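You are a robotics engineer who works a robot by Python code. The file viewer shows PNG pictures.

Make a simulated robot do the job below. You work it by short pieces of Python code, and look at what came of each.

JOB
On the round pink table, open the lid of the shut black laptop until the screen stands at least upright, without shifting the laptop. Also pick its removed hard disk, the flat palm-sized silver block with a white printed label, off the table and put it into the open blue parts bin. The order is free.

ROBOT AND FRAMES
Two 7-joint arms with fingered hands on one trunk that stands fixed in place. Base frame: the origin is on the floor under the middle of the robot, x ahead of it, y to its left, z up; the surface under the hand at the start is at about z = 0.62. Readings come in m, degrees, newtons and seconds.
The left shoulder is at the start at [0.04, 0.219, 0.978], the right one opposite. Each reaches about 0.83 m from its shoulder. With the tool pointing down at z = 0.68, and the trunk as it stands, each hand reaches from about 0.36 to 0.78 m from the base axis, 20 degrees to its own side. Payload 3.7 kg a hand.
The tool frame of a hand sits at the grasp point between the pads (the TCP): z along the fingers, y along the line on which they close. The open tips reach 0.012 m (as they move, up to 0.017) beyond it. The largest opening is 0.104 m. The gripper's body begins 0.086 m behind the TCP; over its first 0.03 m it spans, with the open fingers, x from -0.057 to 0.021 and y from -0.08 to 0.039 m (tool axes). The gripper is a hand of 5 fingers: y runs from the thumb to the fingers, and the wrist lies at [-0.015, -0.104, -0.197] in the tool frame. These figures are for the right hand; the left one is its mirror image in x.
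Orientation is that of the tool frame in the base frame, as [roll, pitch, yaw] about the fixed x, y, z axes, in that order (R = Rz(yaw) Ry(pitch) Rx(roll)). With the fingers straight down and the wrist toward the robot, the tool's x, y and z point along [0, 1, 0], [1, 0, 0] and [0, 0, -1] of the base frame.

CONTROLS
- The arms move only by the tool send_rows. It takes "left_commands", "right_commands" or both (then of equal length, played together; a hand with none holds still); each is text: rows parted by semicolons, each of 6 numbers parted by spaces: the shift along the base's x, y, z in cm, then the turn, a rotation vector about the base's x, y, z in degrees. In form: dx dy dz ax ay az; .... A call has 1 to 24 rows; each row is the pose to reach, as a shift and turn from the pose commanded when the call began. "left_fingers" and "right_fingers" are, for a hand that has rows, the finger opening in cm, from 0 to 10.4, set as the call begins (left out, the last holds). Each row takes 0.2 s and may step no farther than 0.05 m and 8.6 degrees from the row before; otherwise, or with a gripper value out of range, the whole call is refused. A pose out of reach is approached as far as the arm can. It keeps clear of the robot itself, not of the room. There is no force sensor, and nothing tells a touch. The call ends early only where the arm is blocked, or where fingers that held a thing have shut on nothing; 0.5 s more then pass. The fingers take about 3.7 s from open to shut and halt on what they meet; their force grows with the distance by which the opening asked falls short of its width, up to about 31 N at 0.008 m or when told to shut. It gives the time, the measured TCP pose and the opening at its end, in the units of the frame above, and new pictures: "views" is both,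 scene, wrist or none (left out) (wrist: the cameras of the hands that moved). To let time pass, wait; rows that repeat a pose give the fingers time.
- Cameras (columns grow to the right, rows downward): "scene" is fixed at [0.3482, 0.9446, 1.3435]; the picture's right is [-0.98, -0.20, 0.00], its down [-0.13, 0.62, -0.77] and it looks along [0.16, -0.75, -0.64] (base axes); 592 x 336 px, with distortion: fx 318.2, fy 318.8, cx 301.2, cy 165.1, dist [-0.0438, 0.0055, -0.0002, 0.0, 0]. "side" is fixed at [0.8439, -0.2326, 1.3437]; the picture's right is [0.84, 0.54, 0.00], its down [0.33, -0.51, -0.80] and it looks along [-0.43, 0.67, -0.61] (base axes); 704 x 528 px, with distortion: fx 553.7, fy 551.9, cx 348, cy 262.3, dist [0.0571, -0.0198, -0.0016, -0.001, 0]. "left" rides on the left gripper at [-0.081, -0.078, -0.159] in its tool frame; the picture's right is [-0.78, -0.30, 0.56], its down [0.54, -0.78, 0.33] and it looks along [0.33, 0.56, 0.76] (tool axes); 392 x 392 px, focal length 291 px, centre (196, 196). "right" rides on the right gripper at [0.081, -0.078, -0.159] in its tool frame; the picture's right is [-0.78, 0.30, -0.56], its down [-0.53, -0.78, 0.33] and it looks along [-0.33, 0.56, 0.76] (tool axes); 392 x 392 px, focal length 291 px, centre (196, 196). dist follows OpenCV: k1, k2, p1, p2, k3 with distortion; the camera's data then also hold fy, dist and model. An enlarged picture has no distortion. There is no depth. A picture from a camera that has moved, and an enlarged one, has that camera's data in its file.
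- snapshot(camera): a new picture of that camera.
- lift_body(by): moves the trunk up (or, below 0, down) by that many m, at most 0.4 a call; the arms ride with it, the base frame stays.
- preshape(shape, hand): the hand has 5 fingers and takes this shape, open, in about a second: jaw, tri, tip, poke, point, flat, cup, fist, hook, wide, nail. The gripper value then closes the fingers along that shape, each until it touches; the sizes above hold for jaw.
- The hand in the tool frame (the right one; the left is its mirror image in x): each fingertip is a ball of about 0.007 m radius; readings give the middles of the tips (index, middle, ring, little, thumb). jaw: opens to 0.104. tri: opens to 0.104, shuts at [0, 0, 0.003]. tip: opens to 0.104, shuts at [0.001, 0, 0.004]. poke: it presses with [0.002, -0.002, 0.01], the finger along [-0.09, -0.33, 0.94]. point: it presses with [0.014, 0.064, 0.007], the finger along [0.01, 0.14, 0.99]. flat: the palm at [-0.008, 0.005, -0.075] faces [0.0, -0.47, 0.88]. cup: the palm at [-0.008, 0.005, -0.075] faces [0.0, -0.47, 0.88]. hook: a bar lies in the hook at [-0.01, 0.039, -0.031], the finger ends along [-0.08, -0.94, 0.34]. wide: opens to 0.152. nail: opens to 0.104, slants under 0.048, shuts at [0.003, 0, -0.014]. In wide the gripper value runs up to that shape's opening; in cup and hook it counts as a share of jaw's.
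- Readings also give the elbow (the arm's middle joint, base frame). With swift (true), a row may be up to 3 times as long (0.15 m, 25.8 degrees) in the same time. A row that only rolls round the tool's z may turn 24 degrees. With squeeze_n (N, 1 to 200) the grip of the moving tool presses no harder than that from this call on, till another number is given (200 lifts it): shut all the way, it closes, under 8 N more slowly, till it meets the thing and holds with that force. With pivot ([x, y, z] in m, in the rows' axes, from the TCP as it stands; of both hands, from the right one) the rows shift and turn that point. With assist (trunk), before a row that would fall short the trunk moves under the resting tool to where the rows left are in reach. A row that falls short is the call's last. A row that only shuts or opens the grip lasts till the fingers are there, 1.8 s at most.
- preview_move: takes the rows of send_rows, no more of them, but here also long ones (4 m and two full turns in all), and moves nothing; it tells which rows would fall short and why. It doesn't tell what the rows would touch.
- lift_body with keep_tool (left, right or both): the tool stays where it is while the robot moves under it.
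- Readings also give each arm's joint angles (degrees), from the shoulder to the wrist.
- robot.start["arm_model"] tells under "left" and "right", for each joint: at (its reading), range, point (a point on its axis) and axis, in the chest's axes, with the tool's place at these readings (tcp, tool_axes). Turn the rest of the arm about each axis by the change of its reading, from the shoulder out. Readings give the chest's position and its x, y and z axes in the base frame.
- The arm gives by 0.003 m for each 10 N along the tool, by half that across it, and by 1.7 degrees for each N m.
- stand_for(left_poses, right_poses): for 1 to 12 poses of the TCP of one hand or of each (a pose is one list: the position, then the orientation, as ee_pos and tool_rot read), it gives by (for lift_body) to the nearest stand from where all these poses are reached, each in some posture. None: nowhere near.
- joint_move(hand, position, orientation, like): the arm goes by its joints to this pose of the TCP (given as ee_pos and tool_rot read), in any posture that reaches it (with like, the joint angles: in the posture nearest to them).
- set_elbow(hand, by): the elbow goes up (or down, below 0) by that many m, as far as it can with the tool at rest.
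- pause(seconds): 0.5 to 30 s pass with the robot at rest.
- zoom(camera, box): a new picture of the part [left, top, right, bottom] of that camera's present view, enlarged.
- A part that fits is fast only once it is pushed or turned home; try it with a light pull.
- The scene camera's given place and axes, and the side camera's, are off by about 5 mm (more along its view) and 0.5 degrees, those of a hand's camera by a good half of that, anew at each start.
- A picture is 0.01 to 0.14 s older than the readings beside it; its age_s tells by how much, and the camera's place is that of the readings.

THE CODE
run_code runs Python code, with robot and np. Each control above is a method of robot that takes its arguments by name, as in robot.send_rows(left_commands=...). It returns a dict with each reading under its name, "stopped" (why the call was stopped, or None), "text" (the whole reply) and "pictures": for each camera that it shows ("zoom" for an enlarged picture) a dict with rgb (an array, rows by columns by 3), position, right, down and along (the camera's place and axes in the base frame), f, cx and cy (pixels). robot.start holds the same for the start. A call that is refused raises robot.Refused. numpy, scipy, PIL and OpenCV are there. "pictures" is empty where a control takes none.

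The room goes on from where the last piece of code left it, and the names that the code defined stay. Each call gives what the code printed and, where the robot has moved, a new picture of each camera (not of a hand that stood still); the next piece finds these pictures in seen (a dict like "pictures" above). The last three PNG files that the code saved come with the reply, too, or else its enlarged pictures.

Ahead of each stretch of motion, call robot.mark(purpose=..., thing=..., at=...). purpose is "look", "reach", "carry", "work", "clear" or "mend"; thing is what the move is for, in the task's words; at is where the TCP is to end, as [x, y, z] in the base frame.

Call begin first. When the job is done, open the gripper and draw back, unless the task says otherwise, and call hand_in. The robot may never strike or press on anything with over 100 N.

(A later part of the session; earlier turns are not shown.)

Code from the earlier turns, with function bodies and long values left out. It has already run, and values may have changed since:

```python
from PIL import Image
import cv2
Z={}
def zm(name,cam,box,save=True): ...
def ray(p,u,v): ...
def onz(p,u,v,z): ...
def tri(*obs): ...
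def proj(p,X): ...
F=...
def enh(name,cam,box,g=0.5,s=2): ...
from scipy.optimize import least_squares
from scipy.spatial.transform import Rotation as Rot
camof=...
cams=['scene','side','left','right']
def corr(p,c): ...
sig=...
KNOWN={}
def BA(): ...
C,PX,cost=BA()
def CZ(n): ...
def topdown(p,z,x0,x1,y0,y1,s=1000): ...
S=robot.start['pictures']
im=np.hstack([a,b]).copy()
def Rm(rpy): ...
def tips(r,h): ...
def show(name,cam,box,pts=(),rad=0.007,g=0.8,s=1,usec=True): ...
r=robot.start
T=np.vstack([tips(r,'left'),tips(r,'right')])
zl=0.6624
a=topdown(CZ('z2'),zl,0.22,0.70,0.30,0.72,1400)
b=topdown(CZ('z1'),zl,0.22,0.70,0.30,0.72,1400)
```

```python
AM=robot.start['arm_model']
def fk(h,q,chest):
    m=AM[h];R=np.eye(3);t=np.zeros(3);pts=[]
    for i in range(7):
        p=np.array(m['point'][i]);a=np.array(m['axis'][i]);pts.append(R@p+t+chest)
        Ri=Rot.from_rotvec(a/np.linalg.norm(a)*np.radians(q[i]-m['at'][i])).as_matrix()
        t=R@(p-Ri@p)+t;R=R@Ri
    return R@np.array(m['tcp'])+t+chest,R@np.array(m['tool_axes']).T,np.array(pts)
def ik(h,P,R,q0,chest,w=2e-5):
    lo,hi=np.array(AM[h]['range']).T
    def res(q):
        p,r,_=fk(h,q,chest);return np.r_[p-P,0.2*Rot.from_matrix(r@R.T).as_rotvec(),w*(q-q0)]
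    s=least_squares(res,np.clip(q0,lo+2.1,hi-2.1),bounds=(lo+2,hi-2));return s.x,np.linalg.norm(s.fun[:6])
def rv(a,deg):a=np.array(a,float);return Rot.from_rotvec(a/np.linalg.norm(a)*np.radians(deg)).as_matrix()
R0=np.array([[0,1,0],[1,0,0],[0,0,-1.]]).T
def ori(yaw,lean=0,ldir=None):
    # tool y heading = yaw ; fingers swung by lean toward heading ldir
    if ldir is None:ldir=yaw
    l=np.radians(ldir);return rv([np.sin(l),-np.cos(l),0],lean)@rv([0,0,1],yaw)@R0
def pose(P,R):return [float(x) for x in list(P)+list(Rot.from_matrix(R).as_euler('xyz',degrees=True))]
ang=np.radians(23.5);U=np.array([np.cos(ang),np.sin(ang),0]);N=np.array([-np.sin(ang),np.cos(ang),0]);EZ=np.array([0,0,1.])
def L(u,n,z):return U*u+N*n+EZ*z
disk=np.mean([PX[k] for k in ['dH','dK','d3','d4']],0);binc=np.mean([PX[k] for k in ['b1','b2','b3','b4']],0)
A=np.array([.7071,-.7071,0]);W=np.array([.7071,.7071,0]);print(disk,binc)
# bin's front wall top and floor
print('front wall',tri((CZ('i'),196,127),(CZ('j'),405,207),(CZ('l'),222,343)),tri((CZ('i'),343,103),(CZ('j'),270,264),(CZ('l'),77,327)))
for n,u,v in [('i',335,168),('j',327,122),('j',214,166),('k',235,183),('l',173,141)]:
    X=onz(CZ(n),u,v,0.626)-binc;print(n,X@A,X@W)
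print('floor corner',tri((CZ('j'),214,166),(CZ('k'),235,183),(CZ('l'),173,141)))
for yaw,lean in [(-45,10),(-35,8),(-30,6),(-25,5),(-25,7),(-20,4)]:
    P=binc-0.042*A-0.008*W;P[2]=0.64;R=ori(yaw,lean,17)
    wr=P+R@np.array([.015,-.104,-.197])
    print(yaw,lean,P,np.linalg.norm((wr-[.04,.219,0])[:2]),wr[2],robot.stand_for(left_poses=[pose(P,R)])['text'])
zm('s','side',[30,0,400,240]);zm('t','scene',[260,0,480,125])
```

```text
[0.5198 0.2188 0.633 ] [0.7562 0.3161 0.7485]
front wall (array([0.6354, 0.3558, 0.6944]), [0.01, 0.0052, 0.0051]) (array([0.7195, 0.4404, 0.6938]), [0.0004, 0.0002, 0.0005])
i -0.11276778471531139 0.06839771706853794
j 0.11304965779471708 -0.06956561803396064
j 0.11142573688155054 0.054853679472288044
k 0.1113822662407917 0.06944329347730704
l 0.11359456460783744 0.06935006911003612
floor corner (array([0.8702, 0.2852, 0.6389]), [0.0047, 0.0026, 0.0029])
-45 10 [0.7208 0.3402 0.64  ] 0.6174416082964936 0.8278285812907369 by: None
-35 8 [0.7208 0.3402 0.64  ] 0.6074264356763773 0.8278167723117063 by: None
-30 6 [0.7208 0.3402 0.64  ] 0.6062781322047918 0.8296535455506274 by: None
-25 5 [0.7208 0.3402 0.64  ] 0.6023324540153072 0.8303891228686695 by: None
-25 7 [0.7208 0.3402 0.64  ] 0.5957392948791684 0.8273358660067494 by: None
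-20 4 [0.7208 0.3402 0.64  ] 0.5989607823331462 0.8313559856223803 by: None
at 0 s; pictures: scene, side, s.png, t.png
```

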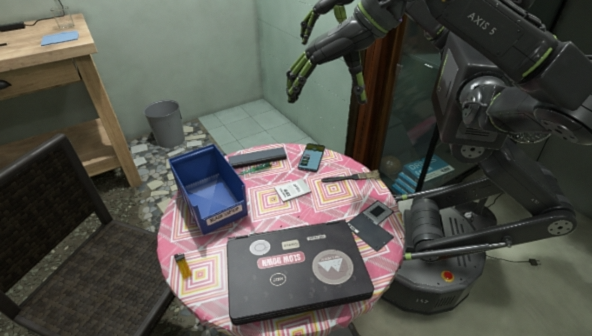

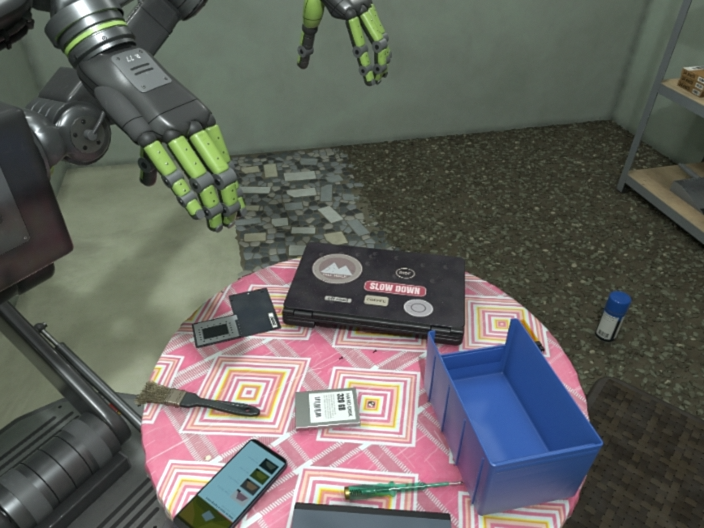

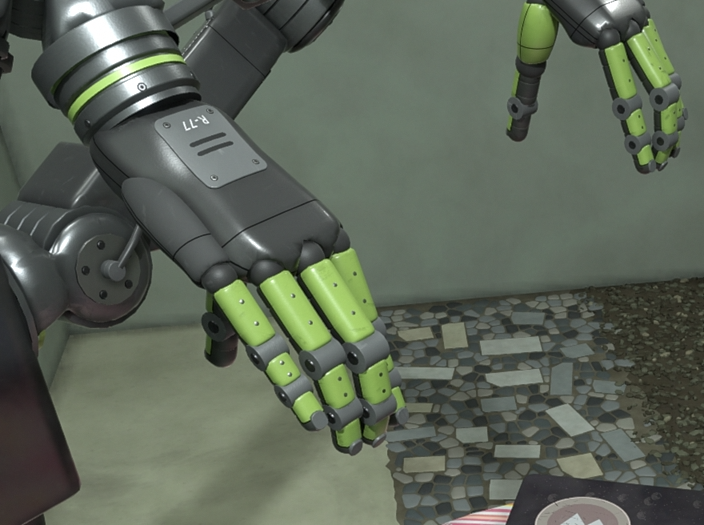

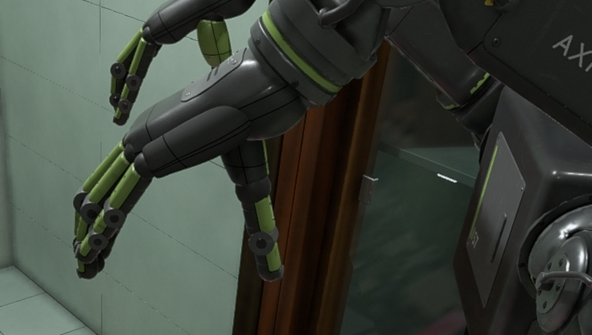

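```python
for yaw,lean in [(-25,9),(-25,11),(-25,13),(-25,16),(-25,20),(-25,25),(-45,15),(-45,20),(-45,25),(-45,30),(0,3),(0,6),(0,10),(20,0),(20,5),(45,0),(45,5),(45,10)]:
    P=binc-0.042*A-0.008*W;P[2]=0.64;R=ori(yaw,lean,17)
    wr=P+R@np.array([.015,-.104,-.197])
    print(yaw,lean,round(np.linalg.norm((wr-[.04,.219,0])[:2]),4),round(wr[2],3),robot.stand_for(left_poses=[pose(P,R)])['text'])
CMD={h:(np.array(robot.start[h+'_ee_pos']),Rm(robot.start[h+'_tool_rot'])) for h in ('left','right')}
def rows(h,poses):
    P0,Rr=CMD[h]
    return '; '.join(' '.join('%.3f'%x for x in np.r_[(P-P0)*100,np.degrees(Rot.from_matrix(R@Rr.T).as_rotvec())]) for P,R in poses)
P=binc-0.042*A-0.008*W;P[2]=0.79
for yaw,lean in [(-25,5),(-25,8),(-25,12)]:
    print(robot.preview_move(left_commands=rows('left',[(disk+[0,0,.15],ori(-51.5)),(disk+[0,0,.32],ori(-45,5,17)),(P+[0,0,.14],ori(yaw,lean+5,17)),(P,ori(yaw,lean,17))]))['text'])
```

```text
-25 9 0.5893 0.824 by: None
-25 11 0.5829 0.821 by: None
-25 13 0.5767 0.817 by: -0.1
-25 16 0.5676 0.811 by: -0.1
-25 20 0.5559 0.802 by: -0.1
-25 25 0.5423 0.79 by: -0.2
-45 15 0.6013 0.821 by: None
-45 20 0.5859 0.813 by: None
-45 25 0.5712 0.804 by: -0.1
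-45 30 0.5574 0.793 by: -0.2
0 3 0.5825 0.832 by: None
0 6 0.5726 0.826 by: -0.1
0 10 0.56 0.817 by: -0.1
20 0 0.5865 0.837 by: None
20 5 0.5699 0.827 by: -0.1
45 0 0.5995 0.837 by: None
45 5 0.5831 0.828 by: None
45 10 0.5675 0.817 by: -0.1
left hand would fall short: row 3, 4 (row 3: joint 1, 2 at its end (1 is at the shoulder); short by 0.017 m and 1.0 degrees; another posture of the arm reaches the last pose; with assist the robot looks for a place from which the rows are in reach)
left fingertips at the last pose, as now bent (base frame): [[0.769, 0.309, 0.793], [0.778, 0.324, 0.793], [0.785, 0.339, 0.798], [0.787, 0.354, 0.817], [0.666, 0.364, 0.786]]
left hand would fall short: row 4 (row 4: joint 1, 2 at its end (1 is at the shoulder); short by 0.128 m and 4.0 degrees; another posture of the arm reaches the last pose; with assist the robot looks for a place from which the rows are in reach)
left fingertips at the last pose, as now bent (base frame): [[0.769, 0.309, 0.795], [0.777, 0.324, 0.795], [0.785, 0.339, 0.801], [0.786, 0.353, 0.821], [0.667, 0.365, 0.784]]
left hand would fall short: row 4 (row 4: joint 1, 2 at its end (1 is at the shoulder); short by 0.059 m and 3.0 degrees; another posture of the arm reaches the last pose; with assist the robot looks for a place from which the rows are in reach)
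left fingertips at the last pose, as now bent (base frame): [[0.769, 0.309, 0.797], [0.777, 0.324, 0.799], [0.784, 0.339, 0.805], [0.784, 0.353, 0.826], [0.667, 0.365, 0.781]]
at 0 s; pictures: scene, side
```

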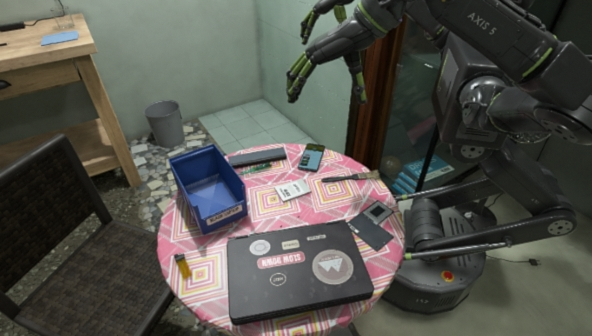

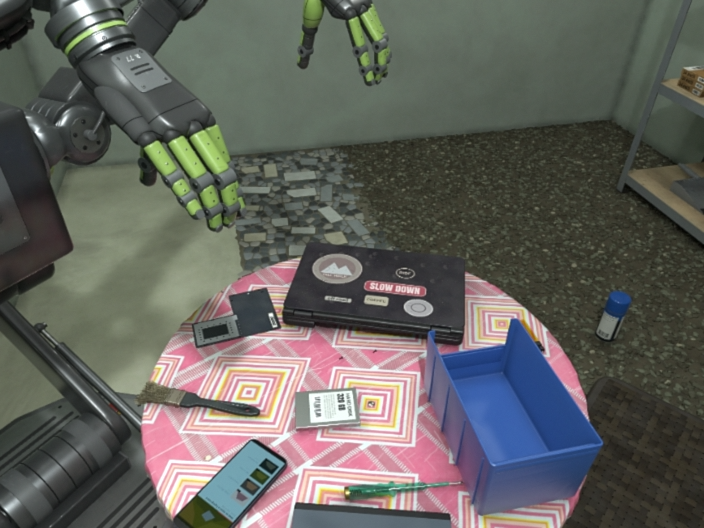

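```python
chest0=np.array(robot.start['chest position'])
for h in ('left','right'):print(fk(h,AM[h]['at'],chest0)[0],robot.start[h+'_ee_pos'])
for d in [0.57,0.58,0.59,0.60,0.605,0.61,0.62]:
    R=ori(40,8,-17);wr=np.array([.04,-.219,.978])+d*np.array([np.cos(np.radians(-17)),np.sin(np.radians(-17)),0])
    P=wr-R@np.array([-.015,-.104,-.197])
    print(d,robot.preview_move(right_commands=rows('right',[(P,R)]))['text'].split('\n')[0])
ch=chest0+[0,0,-0.12]
for q0 in ([60,50,-40,70,60,-60,40],[80,45,70,70,90,-60,30],[80,45,-70,70,-90,60,-140],[60,50,60,70,90,-60,30]):
    q=np.array(q0,float);print(q0)
    for P,R in [(disk+[0,0,.1],ori(-51.5)),(disk,ori(-51.5)),(np.r_[.72,.34,.78],ori(-25,12,17)),(np.r_[.72,.34,.64],ori(-25,7,17))]:
        q,e=ik('left',P,R,q,ch);print('  ',q.round(0),round(e,4),fk('left',q,ch)[2][3])
```

```text
[0.3995 0.4315 1.0826] [0.4012, 0.4333, 1.0785]
[0.4495 0.0885 1.0612] [0.4508, 0.0898, 1.0596]
0.57 right hand would fall short: row 1 (row 1: joint 7 at its end (1 is at the shoulder); short by 0.134 m and 10.0 degrees; another posture of the arm reaches the last pose; with assist the robot looks for a place from which the rows are in reach)
0.58 right hand would fall short: row 1 (row 1: joint 7 at its end (1 is at the shoulder); short by 0.14 m and 10.0 degrees; another posture of the arm reaches the last pose; with assist the robot looks for a place from which the rows are in reach)
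0.59 right hand would fall short: row 1 (row 1: joint 7 at its end (1 is at the shoulder); short by 0.148 m and 11.0 degrees; another posture of the arm reaches the last pose; with assist the robot looks for a place from which the rows are in reach)
0.6 right hand would fall short: row 1 (row 1: joint 7 at its end (1 is at the shoulder); short by 0.156 m and 11.0 degrees; another posture of the arm reaches the last pose; with assist the robot looks for a place from which the rows are in reach)
0.605 right hand would fall short: row 1 (row 1: joint 7 at its end (1 is at the shoulder); short by 0.158 m and 12.0 degrees; another posture of the arm reaches the last pose; with assist the robot looks for a place from which the rows are in reach)
0.61 right hand would fall short: row 1 (row 1: joint 7 at its end (1 is at the shoulder); short by 0.162 m and 12.0 degrees; another posture of the arm reaches the last pose; with assist the robot looks for a place from which the rows are in reach)
0.62 right hand would fall short: row 1 (row 1: joint 7 at its end (1 is at the shoulder); short by 0.17 m and 12.0 degrees; no clear posture reaches the last pose from here; it does with the tool turned by [-3.0, -30.0, 1.0] degrees about the base axes; with assist the robot looks for a place from which the rows are in reach)
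[60, 50, -40, 70, 60, -60, 40]
   [ 67.  48. -42.  95.  84. -84. -13.] 0.0 [0.2505 0.4466 0.7861]
   [ 55.  50. -45.  96.  80. -73. -17.] 0.0 [0.2245 0.4529 0.7462]
   [ 87.  31. -49.  40.  69. -67. -27.] 0.0 [0.3185 0.3726 0.8582]
   [ 76.  29. -48.  34.  71. -59. -33.] 0.0 [0.3184 0.3616 0.8006]
[80, 45, 70, 70, 90, -60, 30]
   [  56.   33.  -17.   95.   68. -103.  -17.] 0.0 [0.2737 0.3873 0.7231]
   [ 42.  34. -18.  96.  64. -92. -23.] 0.0 [0.2327 0.3914 0.6728]
   [ 82.  26. -25.  40.  49. -74. -32.] 0.0 [0.3295 0.349  0.837 ]
   [ 71.  24. -24.  34.  51. -65. -37.] 0.0 [0.3235 0.3412 0.7821]
[80, 45, -70, 70, -90, 60, -140]
   [ 110.   58. -103.  107.  -90.   54. -170.] 0.047 [0.2163 0.4773 0.9178]
   [ 122.   49. -141.  107.  -90.   23. -170.] 0.0363 [0.2329 0.4497 0.9625]
   [ 113.   42. -118.   66.  -90.   36. -170.] 0.047 [0.2701 0.4199 0.9475]
   [ 100.   40. -120.   62.  -90.   27. -170.] 0.0453 [0.2915 0.4108 0.8927]
[60, 50, 60, 70, 90, -60, 30]
   [  56.   34.  -19.   95.   70. -101.  -17.] 0.0 [0.2719 0.3928 0.7269]
   [ 42.  35. -19.  96.  65. -90. -23.] 0.0 [0.2318 0.3972 0.6774]
   [ 82.  26. -26.  40.  50. -74. -31.] 0.0 [0.3287 0.3509 0.8382]
   [ 72.  24. -25.  34.  52. -64. -37.] 0.0 [0.3231 0.3429 0.7831]
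at 0 s; pictures: scene, side
```

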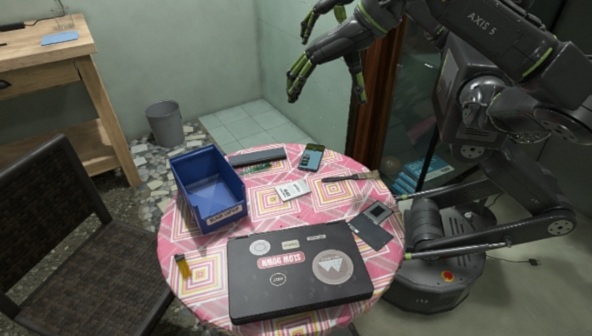

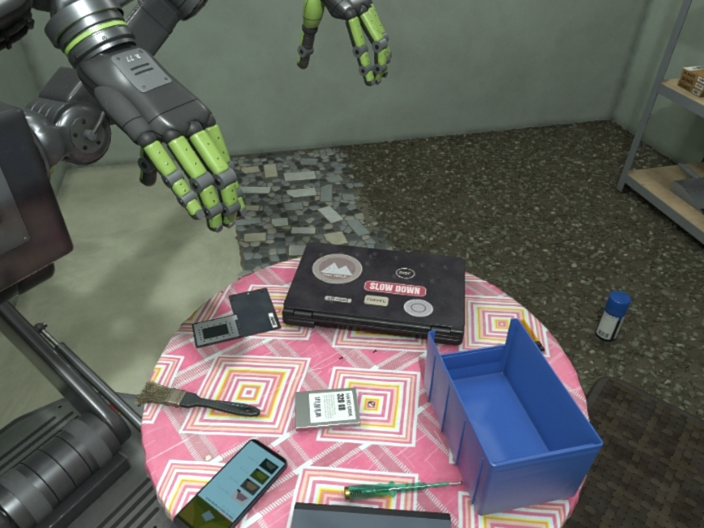

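```python
Rg=ori(-51.5,2.5,38.5)
Pg=disk-0.005*Rg[:,0];Ppre=np.r_[Pg[:2],0.735]
ch=chest0+[0,0,-0.11]
q,e=ik('left',Ppre,Rg,np.array([85,52,-65,95,95,-70,-10.]),ch);print(q.round(0),e,fk('left',q,ch)[2][3])
qa=np.array(AM['left']['at'])
for s in np.linspace(0,1,6):
    p,_,pts=fk('left',qa+(q-qa)*s,ch);print(p,pts[3])
def st(r):
    global last;last=r
    print('t',r['clock'],'stopped',r['stopped'])
    for h in ('left','right'):
        if h+'_ee_pos' in r:print(h,r[h+'_ee_pos'],r[h+'_tool_rot'],r[h+'_opening'],'q',r[h+'_joint angles'],'elbow',r[h+'_elbow'],'\n  tips',r[h+'_fingertips'])
    print('chest',r.get('chest position'))
robot.mark(purpose='reach',thing='hard disk',at=[float(Pg[0]),float(Pg[1]),0.637])
st(robot.lift_body(by=-0.11))
CMD['right']=(CMD['right'][0]+[0,0,-0.11],CMD['right'][1])
ps=pose(Ppre,Rg)
st(robot.joint_move(hand='left',position=ps[:3],orientation=ps[3:],like=[float(x) for x in q]))
CMD['left']=(Ppre,Rg)
```

```text
[ 82.  56. -67.  99.  92. -70. -11.] 1.1342000676432125e-06 [0.2321 0.4722 0.85  ]
[0.3995 0.4315 0.9726] [0.041  0.4929 1.0306]
[0.393  0.4848 0.9025] [0.0253 0.5233 0.9612]
[0.4149 0.4751 0.8248] [0.0458 0.5364 0.8938]
[0.4558 0.4111 0.7673] [0.0968 0.5316 0.846 ]
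[0.4943 0.3152 0.7401] [0.1647 0.5095 0.83  ]
[0.5159 0.2157 0.735 ] [0.2321 0.4722 0.85  ]
t 1.9 stopped None
left [0.4011, 0.4339, 0.9708] [180.0, 0.1, 90.0] 0.1036 q [5.9, 119.2, 24.3, 91.1, 114.8, -80.2, 12.7] elbow [0.0393, 0.4935, 1.0307] 
  tips [[-0.0068, 0.0578, 0.0024], [0.0109, 0.0584, 0.004], [0.0279, 0.0604, 0.0004], [0.0434, 0.0571, -0.0187], [-0.0003, -0.0588, 0.003]]
right [0.4498, 0.0899, 0.9502] [-179.8, 0.0, 89.9] 0.1037 q [124.9, 0.2, -79.2, 75.5, -94.8, 99.9, -105.2] elbow [0.3002, -0.2009, 1.053] 
  tips [[0.0065, 0.0582, 0.0029], [-0.011, 0.0593, 0.004], [-0.029, 0.0592, 0.0004], [-0.0433, 0.0573, -0.0191], [0.0001, -0.0592, 0.0018]]
chest [-0.0, 0.0019, 0.8662]
t 5.8 stopped None
left [0.5152, 0.2157, 0.7359] [179.9, -2.2, 38.6] 0.1036 q [82.1, 55.9, -66.8, 98.8, 92.3, -70.1, -10.7] elbow [0.2326, 0.4734, 0.8497] 
  tips [[-0.0068, 0.0578, 0.0024], [0.0109, 0.0584, 0.004], [0.0279, 0.0604, 0.0004], [0.0434, 0.0571, -0.0187], [-0.0003, -0.0588, 0.003]]
right [0.451, 0.0894, 0.9492] [-179.8, 0.1, 89.9] 0.1037 q [125.0, 0.1, -79.5, 75.4, -94.6, 99.7, -105.1] elbow [0.3002, -0.2002, 1.0532] 
  tips [[0.0065, 0.0582, 0.0029], [-0.011, 0.0593, 0.004], [-0.029, 0.0592, 0.0004], [-0.0433, 0.0573, -0.0191], [0.0001, -0.0592, 0.0018]]
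chest [0.0007, 0.0019, 0.8669]
at 6 s; pictures: scene, right, left, side
```

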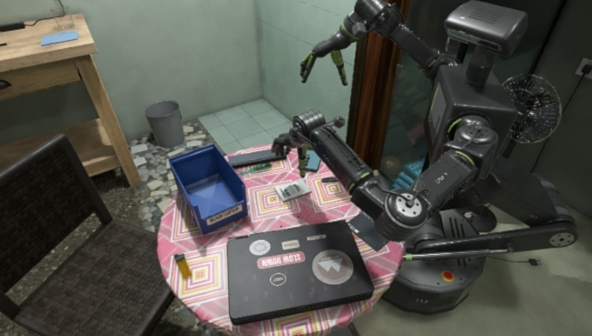

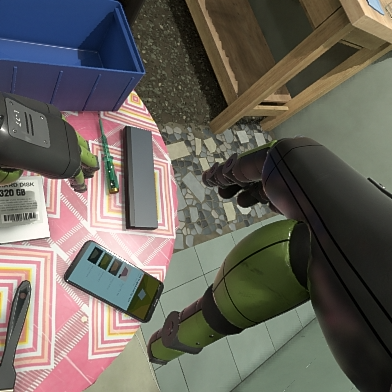

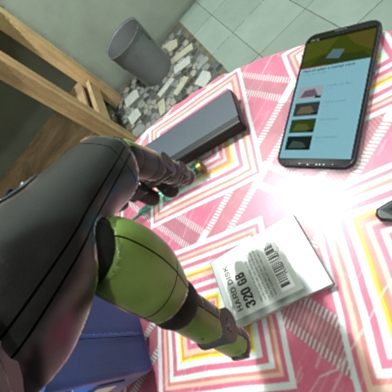

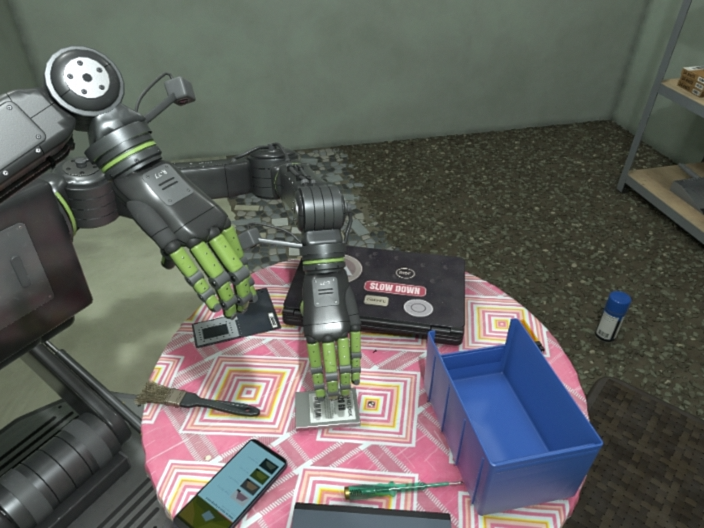

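```python
T=tips(last,'left');print(T);pre_state=last
show('u','side',[290,355,380,423],T);show('v','scene',[260,140,325,182],T,s=2)
show('w','left',[195,205,355,365],[PX[k] for k in ['dH','dK','d3','d4']],rad=0.001,s=2,g=1.3)
```

```text
[[0.546  0.1663 0.7333]
 [0.5603 0.1769 0.7324]
 [0.5747 0.1859 0.7367]
 [0.5841 0.1977 0.7564]
 [0.4784 0.2615 0.7328]]
at 6 s; pictures: u.png, v.png, w.png
```

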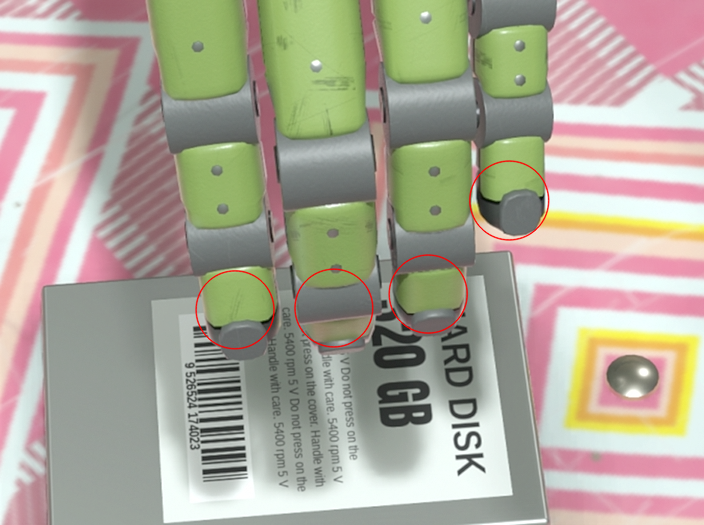

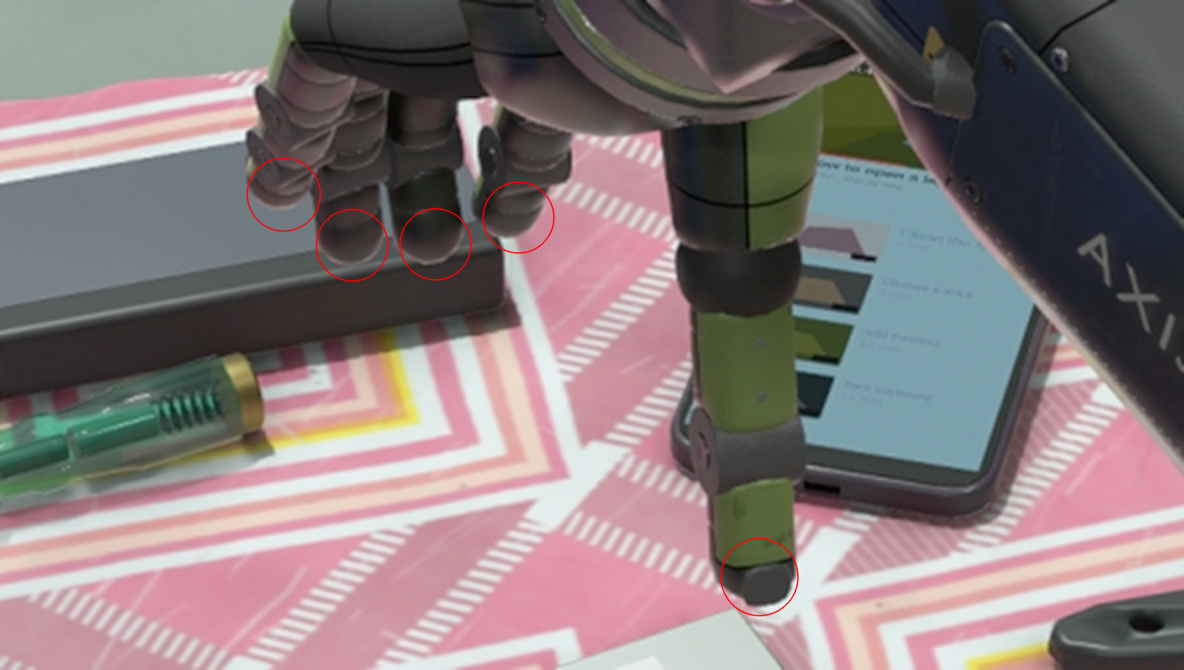

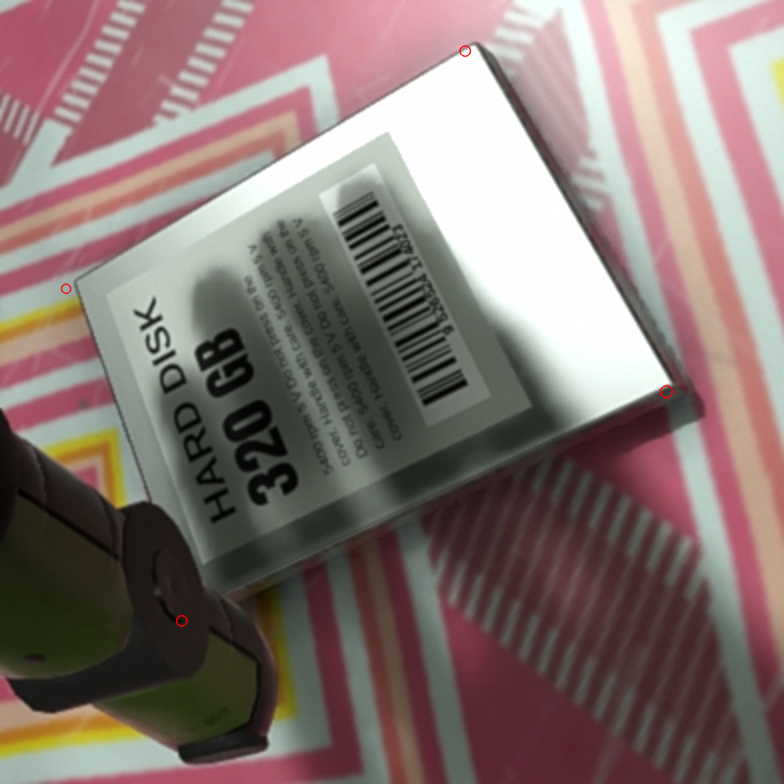

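```python
F['dK'].append(('w',74,282));F['d3'].append(('w',476,43));F['d4'].append(('w',678,385))
F['d4b']=[('c',457,223),('w',686,389)]
F['dKb']=[('z3',529,386),('c',96,189)]
C,PX,cost=BA();print(cost)
for c in C:print(c,C[c][:3],np.degrees(C[c][3:]))
for k in PX:print(k,PX[k])
disk=np.mean([PX[k] for k in ['dH','dK','d3','d4']],0);binc=np.mean([PX[k] for k in ['b1','b2','b3','b4']],0)
print(disk,binc,np.linalg.norm(PX['dK']-PX['d3']),np.linalg.norm(PX['d4']-PX['d3']))
for k,n,u,v in [('dK','z3',529,386),('d3','z3',157,417),('dH','c',182,323),('d4','c',457,223)]:
    zs=np.arange(.615,.632,.0001);e=[np.linalg.norm(proj(CZ(n),np.r_[PX[k][:2],z])-[u,v]) for z in zs];print(k,zs[np.argmin(e)],min(e))
print([proj(CZ('v'),t).round(0) for t in T],[proj(CZ('u'),t).round(0) for t in T])
for yaw,lean in [(-30,6),(-25,5),(-25,7),(-25,9)]:
    P=binc-0.042*A-0.008*W;P[2]=0.64
    print(yaw,lean,robot.preview_move(left_commands=rows('left',[(disk,Rg),(disk+[0,0,.15],Rg),(P+[0,0,.14],ori(yaw,lean+4,17)),(P,ori(yaw,lean,17))]))['text'])
```

```text
14.194974441146956
scene [0.0033 0.     0.0017] [ 0.2575  0.2673 -0.0537]
side [-0.0004 -0.001  -0.0045] [-0.1119  0.0637 -0.2552]
left [-0.0015  0.0011 -0.0006] [-0.0785 -0.0014  0.1015]
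right [-0.0002  0.0013  0.0025] [-0.238   0.0086 -0.0585]
ride [0.4777 0.5548 0.6613]
circ [0.5465 0.476  0.6612]
hill [0.3551 0.4937 0.661 ]
off [0.4088 0.416  0.6613]
cof [0.4708 0.4514 0.6612]
dH [0.5353 0.2761 0.6318]
dK [0.5782 0.2221 0.6318]
d3 [0.5007 0.1611 0.6318]
d4 [0.4578 0.2148 0.6319]
dome [0.5709 0.2678 0.6233]
s1 [0.5181 0.3693 0.6246]
s2 [0.4764 0.3235 0.6241]
b1 [0.7848 0.1837 0.7472]
b2 [0.8884 0.2858 0.7472]
b3 [0.6219 0.3467 0.7475]
b4 [0.7254 0.4481 0.7471]
d4b [0.458  0.215  0.6248]
dKb [0.5781 0.222  0.6232]
[0.518  0.2185 0.6318] [0.7551 0.3161 0.7472] 0.0985734480513159 0.06873221147757326
dK 0.6230999999999991 0.1511085439605175
d3 0.6223999999999992 0.7058463874340335
dH 0.623699999999999 0.8576309015394645
d4 0.624499999999999 0.3530506761418011
[array([510., 213.]), array([427., 240.]), array([344., 241.]), array([275., 190.]), array([750., 572.])] [array([243., 309.]), array([342., 307.]), array([436., 293.]), array([517., 199.]), array([ 238., -151.])]
-30 6 every row is in reach
left fingertips at the last pose, as now bent (base frame): [[0.767, 0.306, 0.641], [0.777, 0.32, 0.641], [0.785, 0.334, 0.646], [0.788, 0.348, 0.666], [0.669, 0.37, 0.634]]
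-25 5 every row is in reach
left fingertips at the last pose, as now bent (base frame): [[0.77, 0.31, 0.64], [0.778, 0.325, 0.64], [0.786, 0.34, 0.646], [0.788, 0.354, 0.665], [0.667, 0.365, 0.634]]
-25 7 every row is in reach
left fingertips at the last pose, as now bent (base frame): [[0.77, 0.31, 0.642], [0.778, 0.325, 0.642], [0.786, 0.34, 0.648], [0.787, 0.354, 0.668], [0.667, 0.365, 0.633]]
-25 9 every row is in reach
left fingertips at the last pose, as now bent (base frame): [[0.77, 0.31, 0.643], [0.778, 0.325, 0.644], [0.785, 0.34, 0.65], [0.786, 0.354, 0.67], [0.667, 0.365, 0.631]]
at 6 s; pictures: scene, side
```

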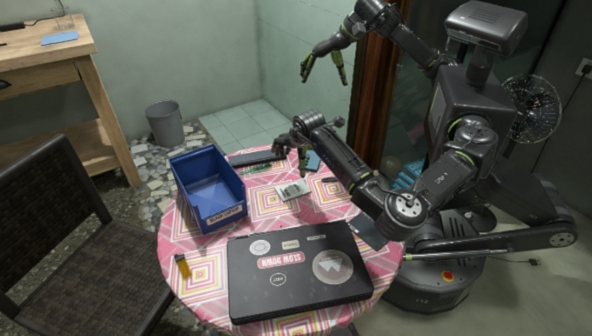

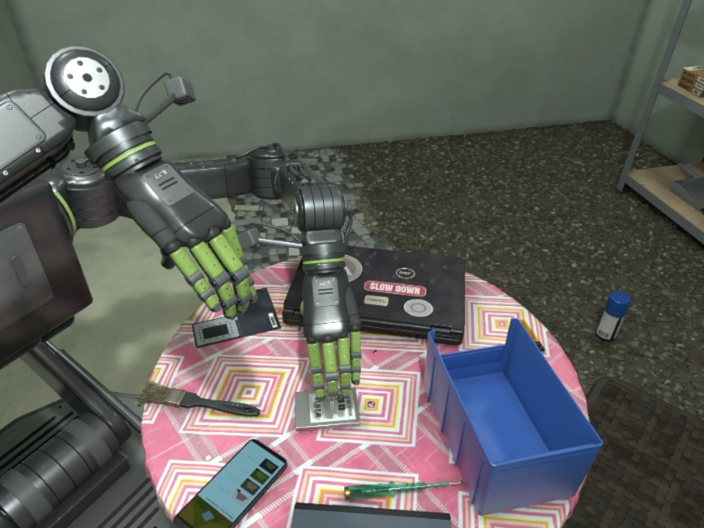

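```python
from scipy.spatial.transform import Slerp
def interp(a,b,n,ease=True):
    sl=Slerp([0,1],Rot.from_matrix([a[1],b[1]]));out=[]
    for i in range(1,n+1):
        s=i/n
        if ease:s=0.5*s+0.5*(3*s*s-2*s**3)
        out.append((a[0]+(b[0]-a[0])*s,sl(min(s,1)).as_matrix()))
    return out
def go(left=None,right=None,**kw):
    if left:kw['left_commands']=rows('left',left)
    if right:kw['right_commands']=rows('right',right)
    r=robot.send_rows(**kw)
    for h,ps in (('left',left),('right',right)):
        if ps:
            CMD[h]=ps[-1];print(h,'cmd',ps[-1][0],'err mm',(np.array(r[h+'_ee_pos'])-ps[-1][0])*1000,'deg',np.degrees(Rot.from_matrix(Rm(r[h+'_tool_rot'])@ps[-1][1].T).as_rotvec()).round(2))
    st(r)
    if r['stopped']:print(r['text'])
    return r
Pg=disk-0.005*Rg[:,0];Pg[2]=0.641
robot.mark(purpose='reach',thing='hard disk',at=[float(Pg[0]),float(Pg[1]),0.637])
go(left=interp(CMD['left'],(Pg,Rg),6),left_fingers=8.6)
T=tips(last,'left');print(T)
show('u2','side',[285,375,385,450],T);show('v2','scene',[260,165,330,205],T,s=2);show('w2','left',[120,130,360,370],T,s=2)
```

```text
left cmd [0.5141 0.2154 0.641 ] err mm [ 0.7238  0.2599 -1.7   ] deg [-0.27  0.17  0.1 ]
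t 7.4 stopped None
left [0.5148, 0.2157, 0.6393] [179.9, -2.2, 38.6] 0.0873 q [70.7, 57.3, -69.4, 100.3, 86.0, -59.0, -12.8] elbow [0.2185, 0.479, 0.815] 
  tips [[-0.0065, 0.0505, 0.0039], [0.0107, 0.0504, 0.0034], [0.0276, 0.0504, 0.0002], [0.0427, 0.0497, -0.0147], [-0.0005, -0.0509, 0.0033]]
right [0.4511, 0.0894, 0.9492] [-179.8, 0.1, 89.9] 0.1037 q [125.0, 0.1, -79.5, 75.4, -94.6, 99.7, -105.1] elbow [0.3002, -0.2002, 1.0532] 
  tips [[0.0065, 0.0582, 0.0029], [-0.011, 0.0593, 0.004], [-0.029, 0.0592, 0.0004], [-0.0433, 0.0573, -0.0191], [0.0001, -0.0592, 0.0018]]
chest [0.0007, 0.0019, 0.8669]
[[0.5413 0.1723 0.6352]
 [0.5547 0.1831 0.6364]
 [0.5678 0.1935 0.6402]
 [0.5787 0.2031 0.6557]
 [0.4828 0.2552 0.6359]]
at 7 s; pictures: scene, left, side, u2.png, v2.png, w2.png
```

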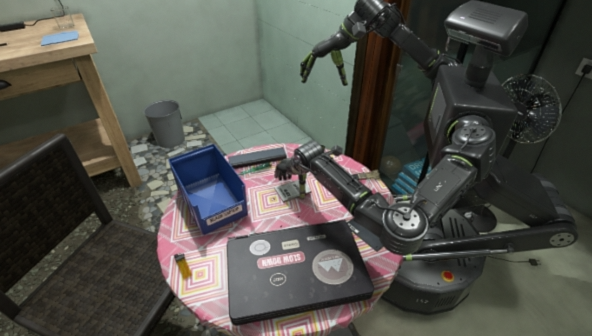

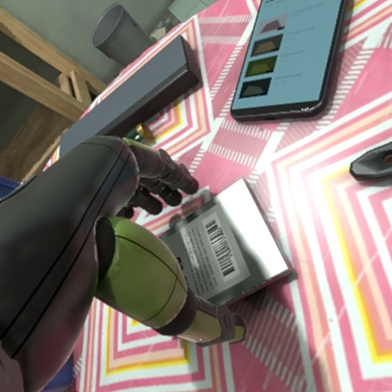

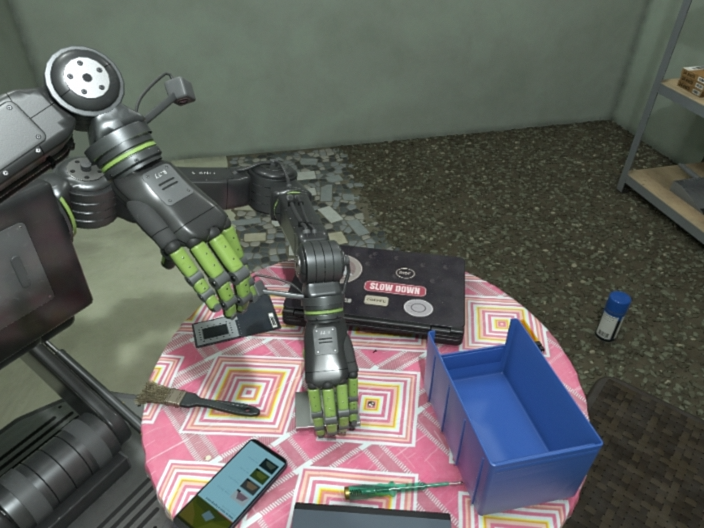

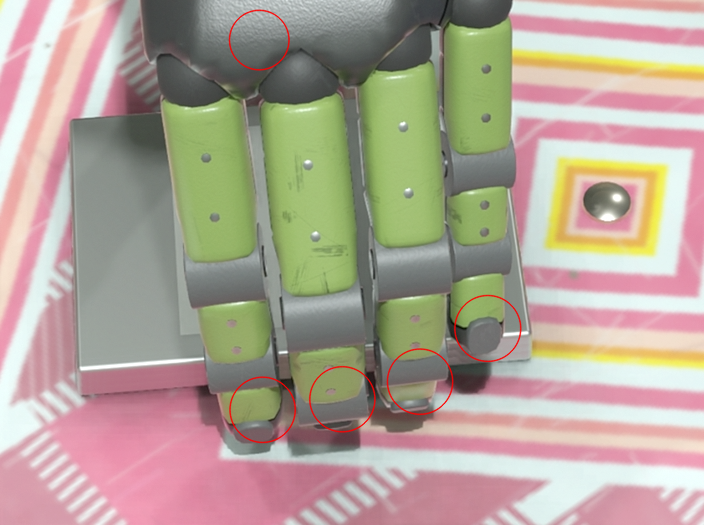

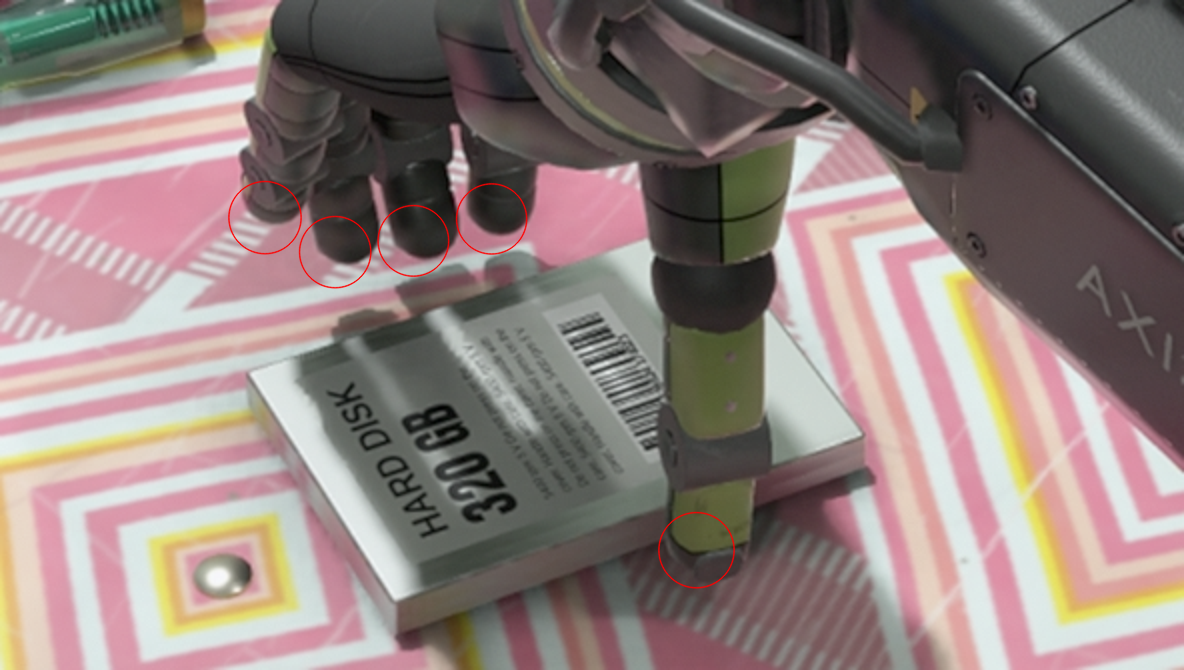

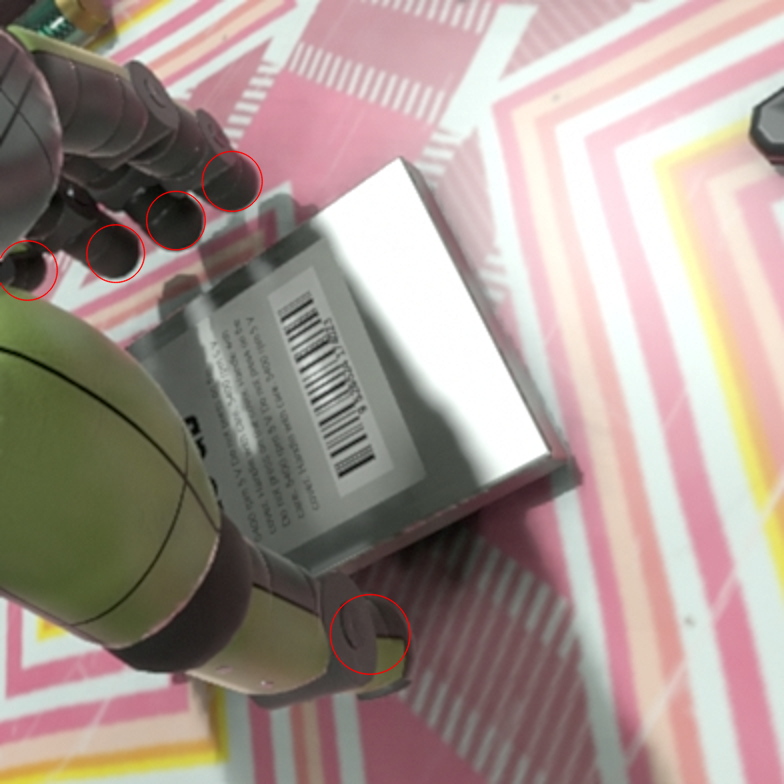

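```python
Pg2=Pg+[0,0,-0.007]
go(left=[(Pg2,Rg)]*4,left_fingers=5.8,squeeze_n=16)
T=tips(last,'left');print(T)
show('u2','side',[285,375,385,450],T);show('v2','scene',[260,165,330,205],T,s=2);show('w2','left',[120,130,360,370],T,s=2)
```

```text
left cmd [0.5141 0.2154 0.634 ] err mm [-1.7762 -0.9401 -0.6   ] deg [-0.28  0.03  0.09]
t 8.7 stopped None
left [0.5123, 0.2145, 0.6334] [179.8, -2.3, 38.6] 0.0664 q [70.0, 57.5, -69.6, 100.6, 85.5, -58.2, -12.8] elbow [0.2177, 0.4744, 0.8092] 
  tips [[-0.0055, 0.0399, 0.0038], [0.0114, 0.0388, 0.0039], [0.0261, 0.0363, 0.0001], [0.0419, 0.0356, -0.0122], [0.0005, -0.0399, 0.0042]]
right [0.4509, 0.0893, 0.9492] [-179.8, 0.1, 89.9] 0.1037 q [125.0, 0.1, -79.5, 75.4, -94.6, 99.6, -105.2] elbow [0.2971, -0.201, 1.0523] 
  tips [[0.0065, 0.0582, 0.0029], [-0.011, 0.0593, 0.004], [-0.029, 0.0592, 0.0004], [-0.0433, 0.0573, -0.0191], [0.0001, -0.0592, 0.0018]]
chest [0.0005, 0.0018, 0.8669]
[[0.533  0.18   0.6295]
 [0.5455 0.1914 0.6301]
 [0.5553 0.2024 0.6345]
 [0.5668 0.2125 0.6474]
 [0.4879 0.2461 0.6291]]
at 9 s; pictures: scene, left, side, u2.png, v2.png, w2.png
```

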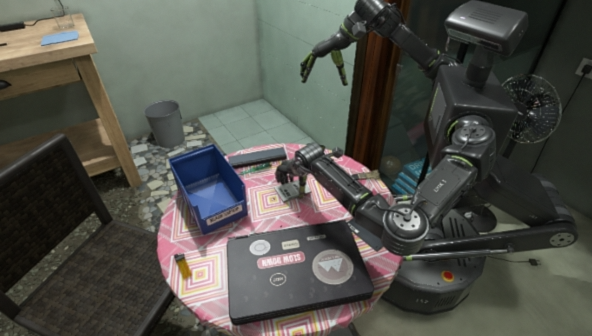

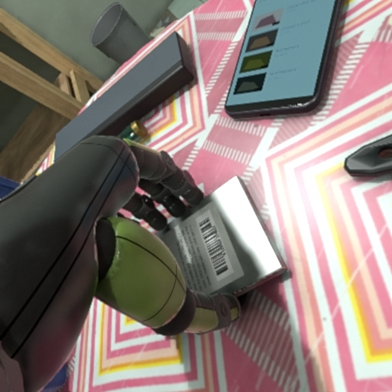

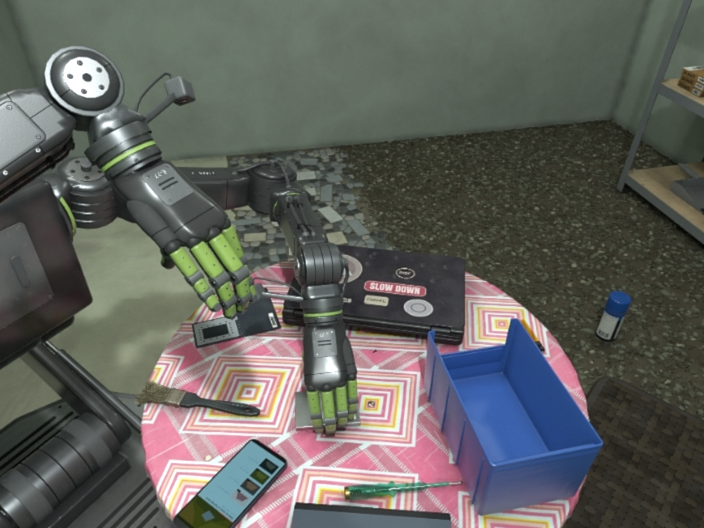

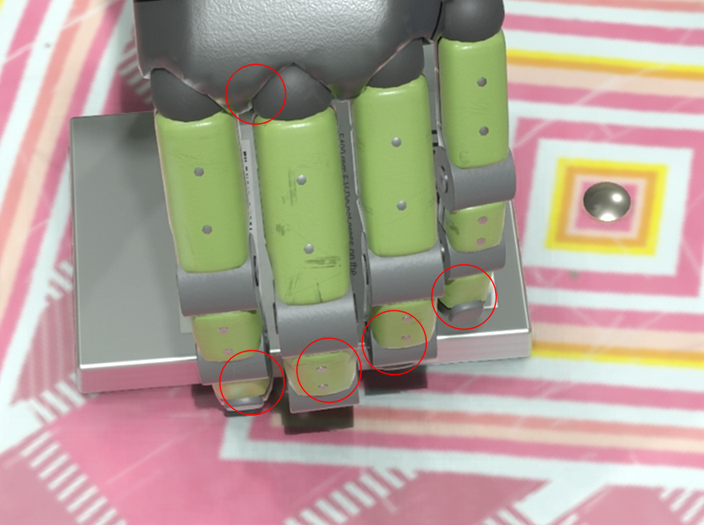

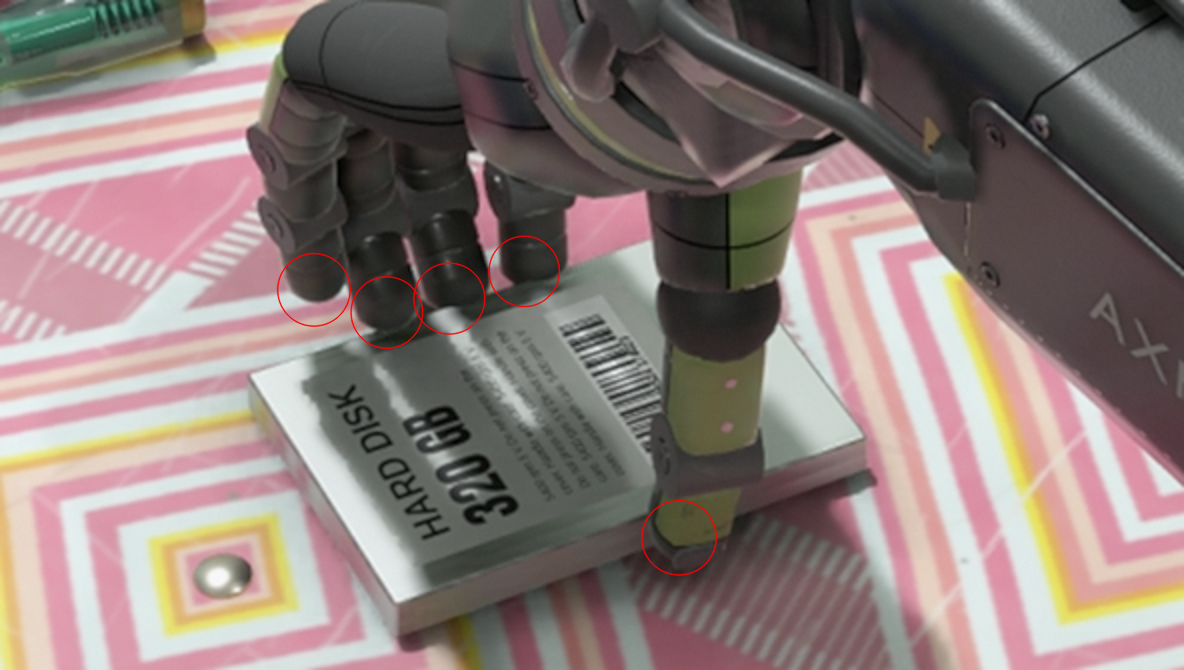

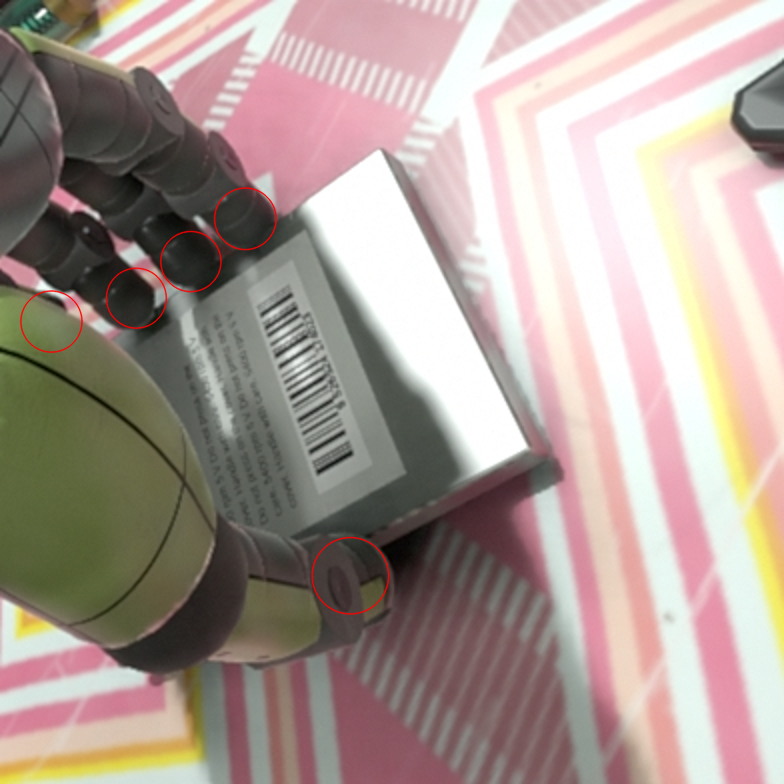

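```python
for a,b in [((533,252),(249,216)),((453,277),(190,260)),((385,300),(133,296))]:print(tri((CZ('v2'),*a),(CZ('w2'),*b)))
print('disk',tri((CZ('v2'),864,437),(CZ('w2'),538,449),(CZ('u2'),70,119)),tri((CZ('w2'),383,150),(CZ('u2'),80,365)))
grasp_state=last
robot.mark(purpose='carry',thing='hard disk',at=[0.722,0.337,0.64])
go(left=[(Pg2+[0,0,d],Rg) for d in (0.003,0.009,0.017,0.025)])
T=tips(last,'left');print(T)
show('u3','side',[285,365,385,440],T);show('v3','scene',[260,160,330,200],T,s=2);show('w3','left',[120,130,360,370],T,s=2)
```

```text
(array([0.5304, 0.1796, 0.6331]), [0.0013, 0.0013])
(array([0.5439, 0.1911, 0.634 ]), [0.0015, 0.0015])
(array([0.5552, 0.202 , 0.6365]), [0.0007, 0.0007])
disk (array([0.4573, 0.2158, 0.6315]), [0.001, 0.0011, 0.0006]) (array([0.4997, 0.1631, 0.6305]), [0.0004, 0.0004])
left cmd [0.5141 0.2154 0.659 ] err mm [ 0.0238  0.2599 -2.3   ] deg [-0.28  0.03  0.09]
t 9.8 stopped stopped in row 4 (left hand): the held thing left the tool; the commanded pose is now the measured one
left [0.5141, 0.2157, 0.6567] [179.8, -2.3, 38.6] 0.054 q [74.0, 57.6, -70.6, 100.3, 87.8, -60.2, -12.5] elbow [0.222, 0.4753, 0.8194] 
  tips [[-0.0058, 0.0351, 0.0045], [0.011, 0.0364, 0.0038], [0.0271, 0.0368, 0.0004], [0.0432, 0.0379, -0.0119], [-0.0003, -0.0356, 0.0031]]
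right [0.4511, 0.0893, 0.9492] [-179.8, 0.1, 89.9] 0.1037 q [125.1, 0.1, -79.5, 75.2, -94.5, 99.7, -105.3] elbow [0.2959, -0.201, 1.0537] 
  tips [[0.0065, 0.0582, 0.0029], [-0.011, 0.0593, 0.004], [-0.029, 0.0592, 0.0004], [-0.0433, 0.0573, -0.0191], [0.0001, -0.0592, 0.0018]]
chest [0.0003, 0.0016, 0.8651]
clock: 9.8
left_ee_pos: [0.5141, 0.2157, 0.6567]
left_tool_rot: [179.8, -2.3, 38.6]
left_opening: 0.054
left_shape: jaw
left_fingertips: [[-0.0058, 0.0351, 0.0045], [0.011, 0.0364, 0.0038], [0.0271, 0.0368, 0.0004], [0.0432, 0.0379, -0.0119], [-0.0003, -0.0356, 0.0031]]
left_joint angles: [74.0, 57.6, -70.6, 100.3, 87.8, -60.2, -12.5]
left_elbow: [0.222, 0.4753, 0.8194]
right_ee_pos: [0.4511, 0.0893, 0.9492]
right_tool_rot: [-179.8, 0.1, 89.9]
right_opening: 0.1037
right_shape: jaw
right_fingertips: [[0.0065, 0.0582, 0.0029], [-0.011, 0.0593, 0.004], [-0.029, 0.0592, 0.0004], [-0.0433, 0.0573, -0.0191], [0.0001, -0.0592, 0.0018]]
right_joint angles: [125.1, 0.1, -79.5, 75.2, -94.5, 99.7, -105.3]
right_elbow: [0.2959, -0.201, 1.0537]
left joints allow a turn about the tool's z of: [150.0, -180.0]
trunk travel left (down, up): [-0.103, 0.368]
chest position: [0.0003, 0.0016, 0.8651]
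chest axes: [[1.0, 0.0, -0.0012], [0.0, 1.0, -0.0018], [0.0012, 0.0018, 1.0]]
stopped in row 4 (left hand): the held thing left the tool; the commanded pose is now the measured one
[[0.5316 0.1848 0.6521]
 [0.5455 0.1942 0.6535]
 [0.5582 0.2038 0.6575]
 [0.5711 0.2127 0.6705]
 [0.4918 0.2434 0.6535]]
at 10 s; pictures: scene, left, side, u3.png, v3.png, w3.png
```

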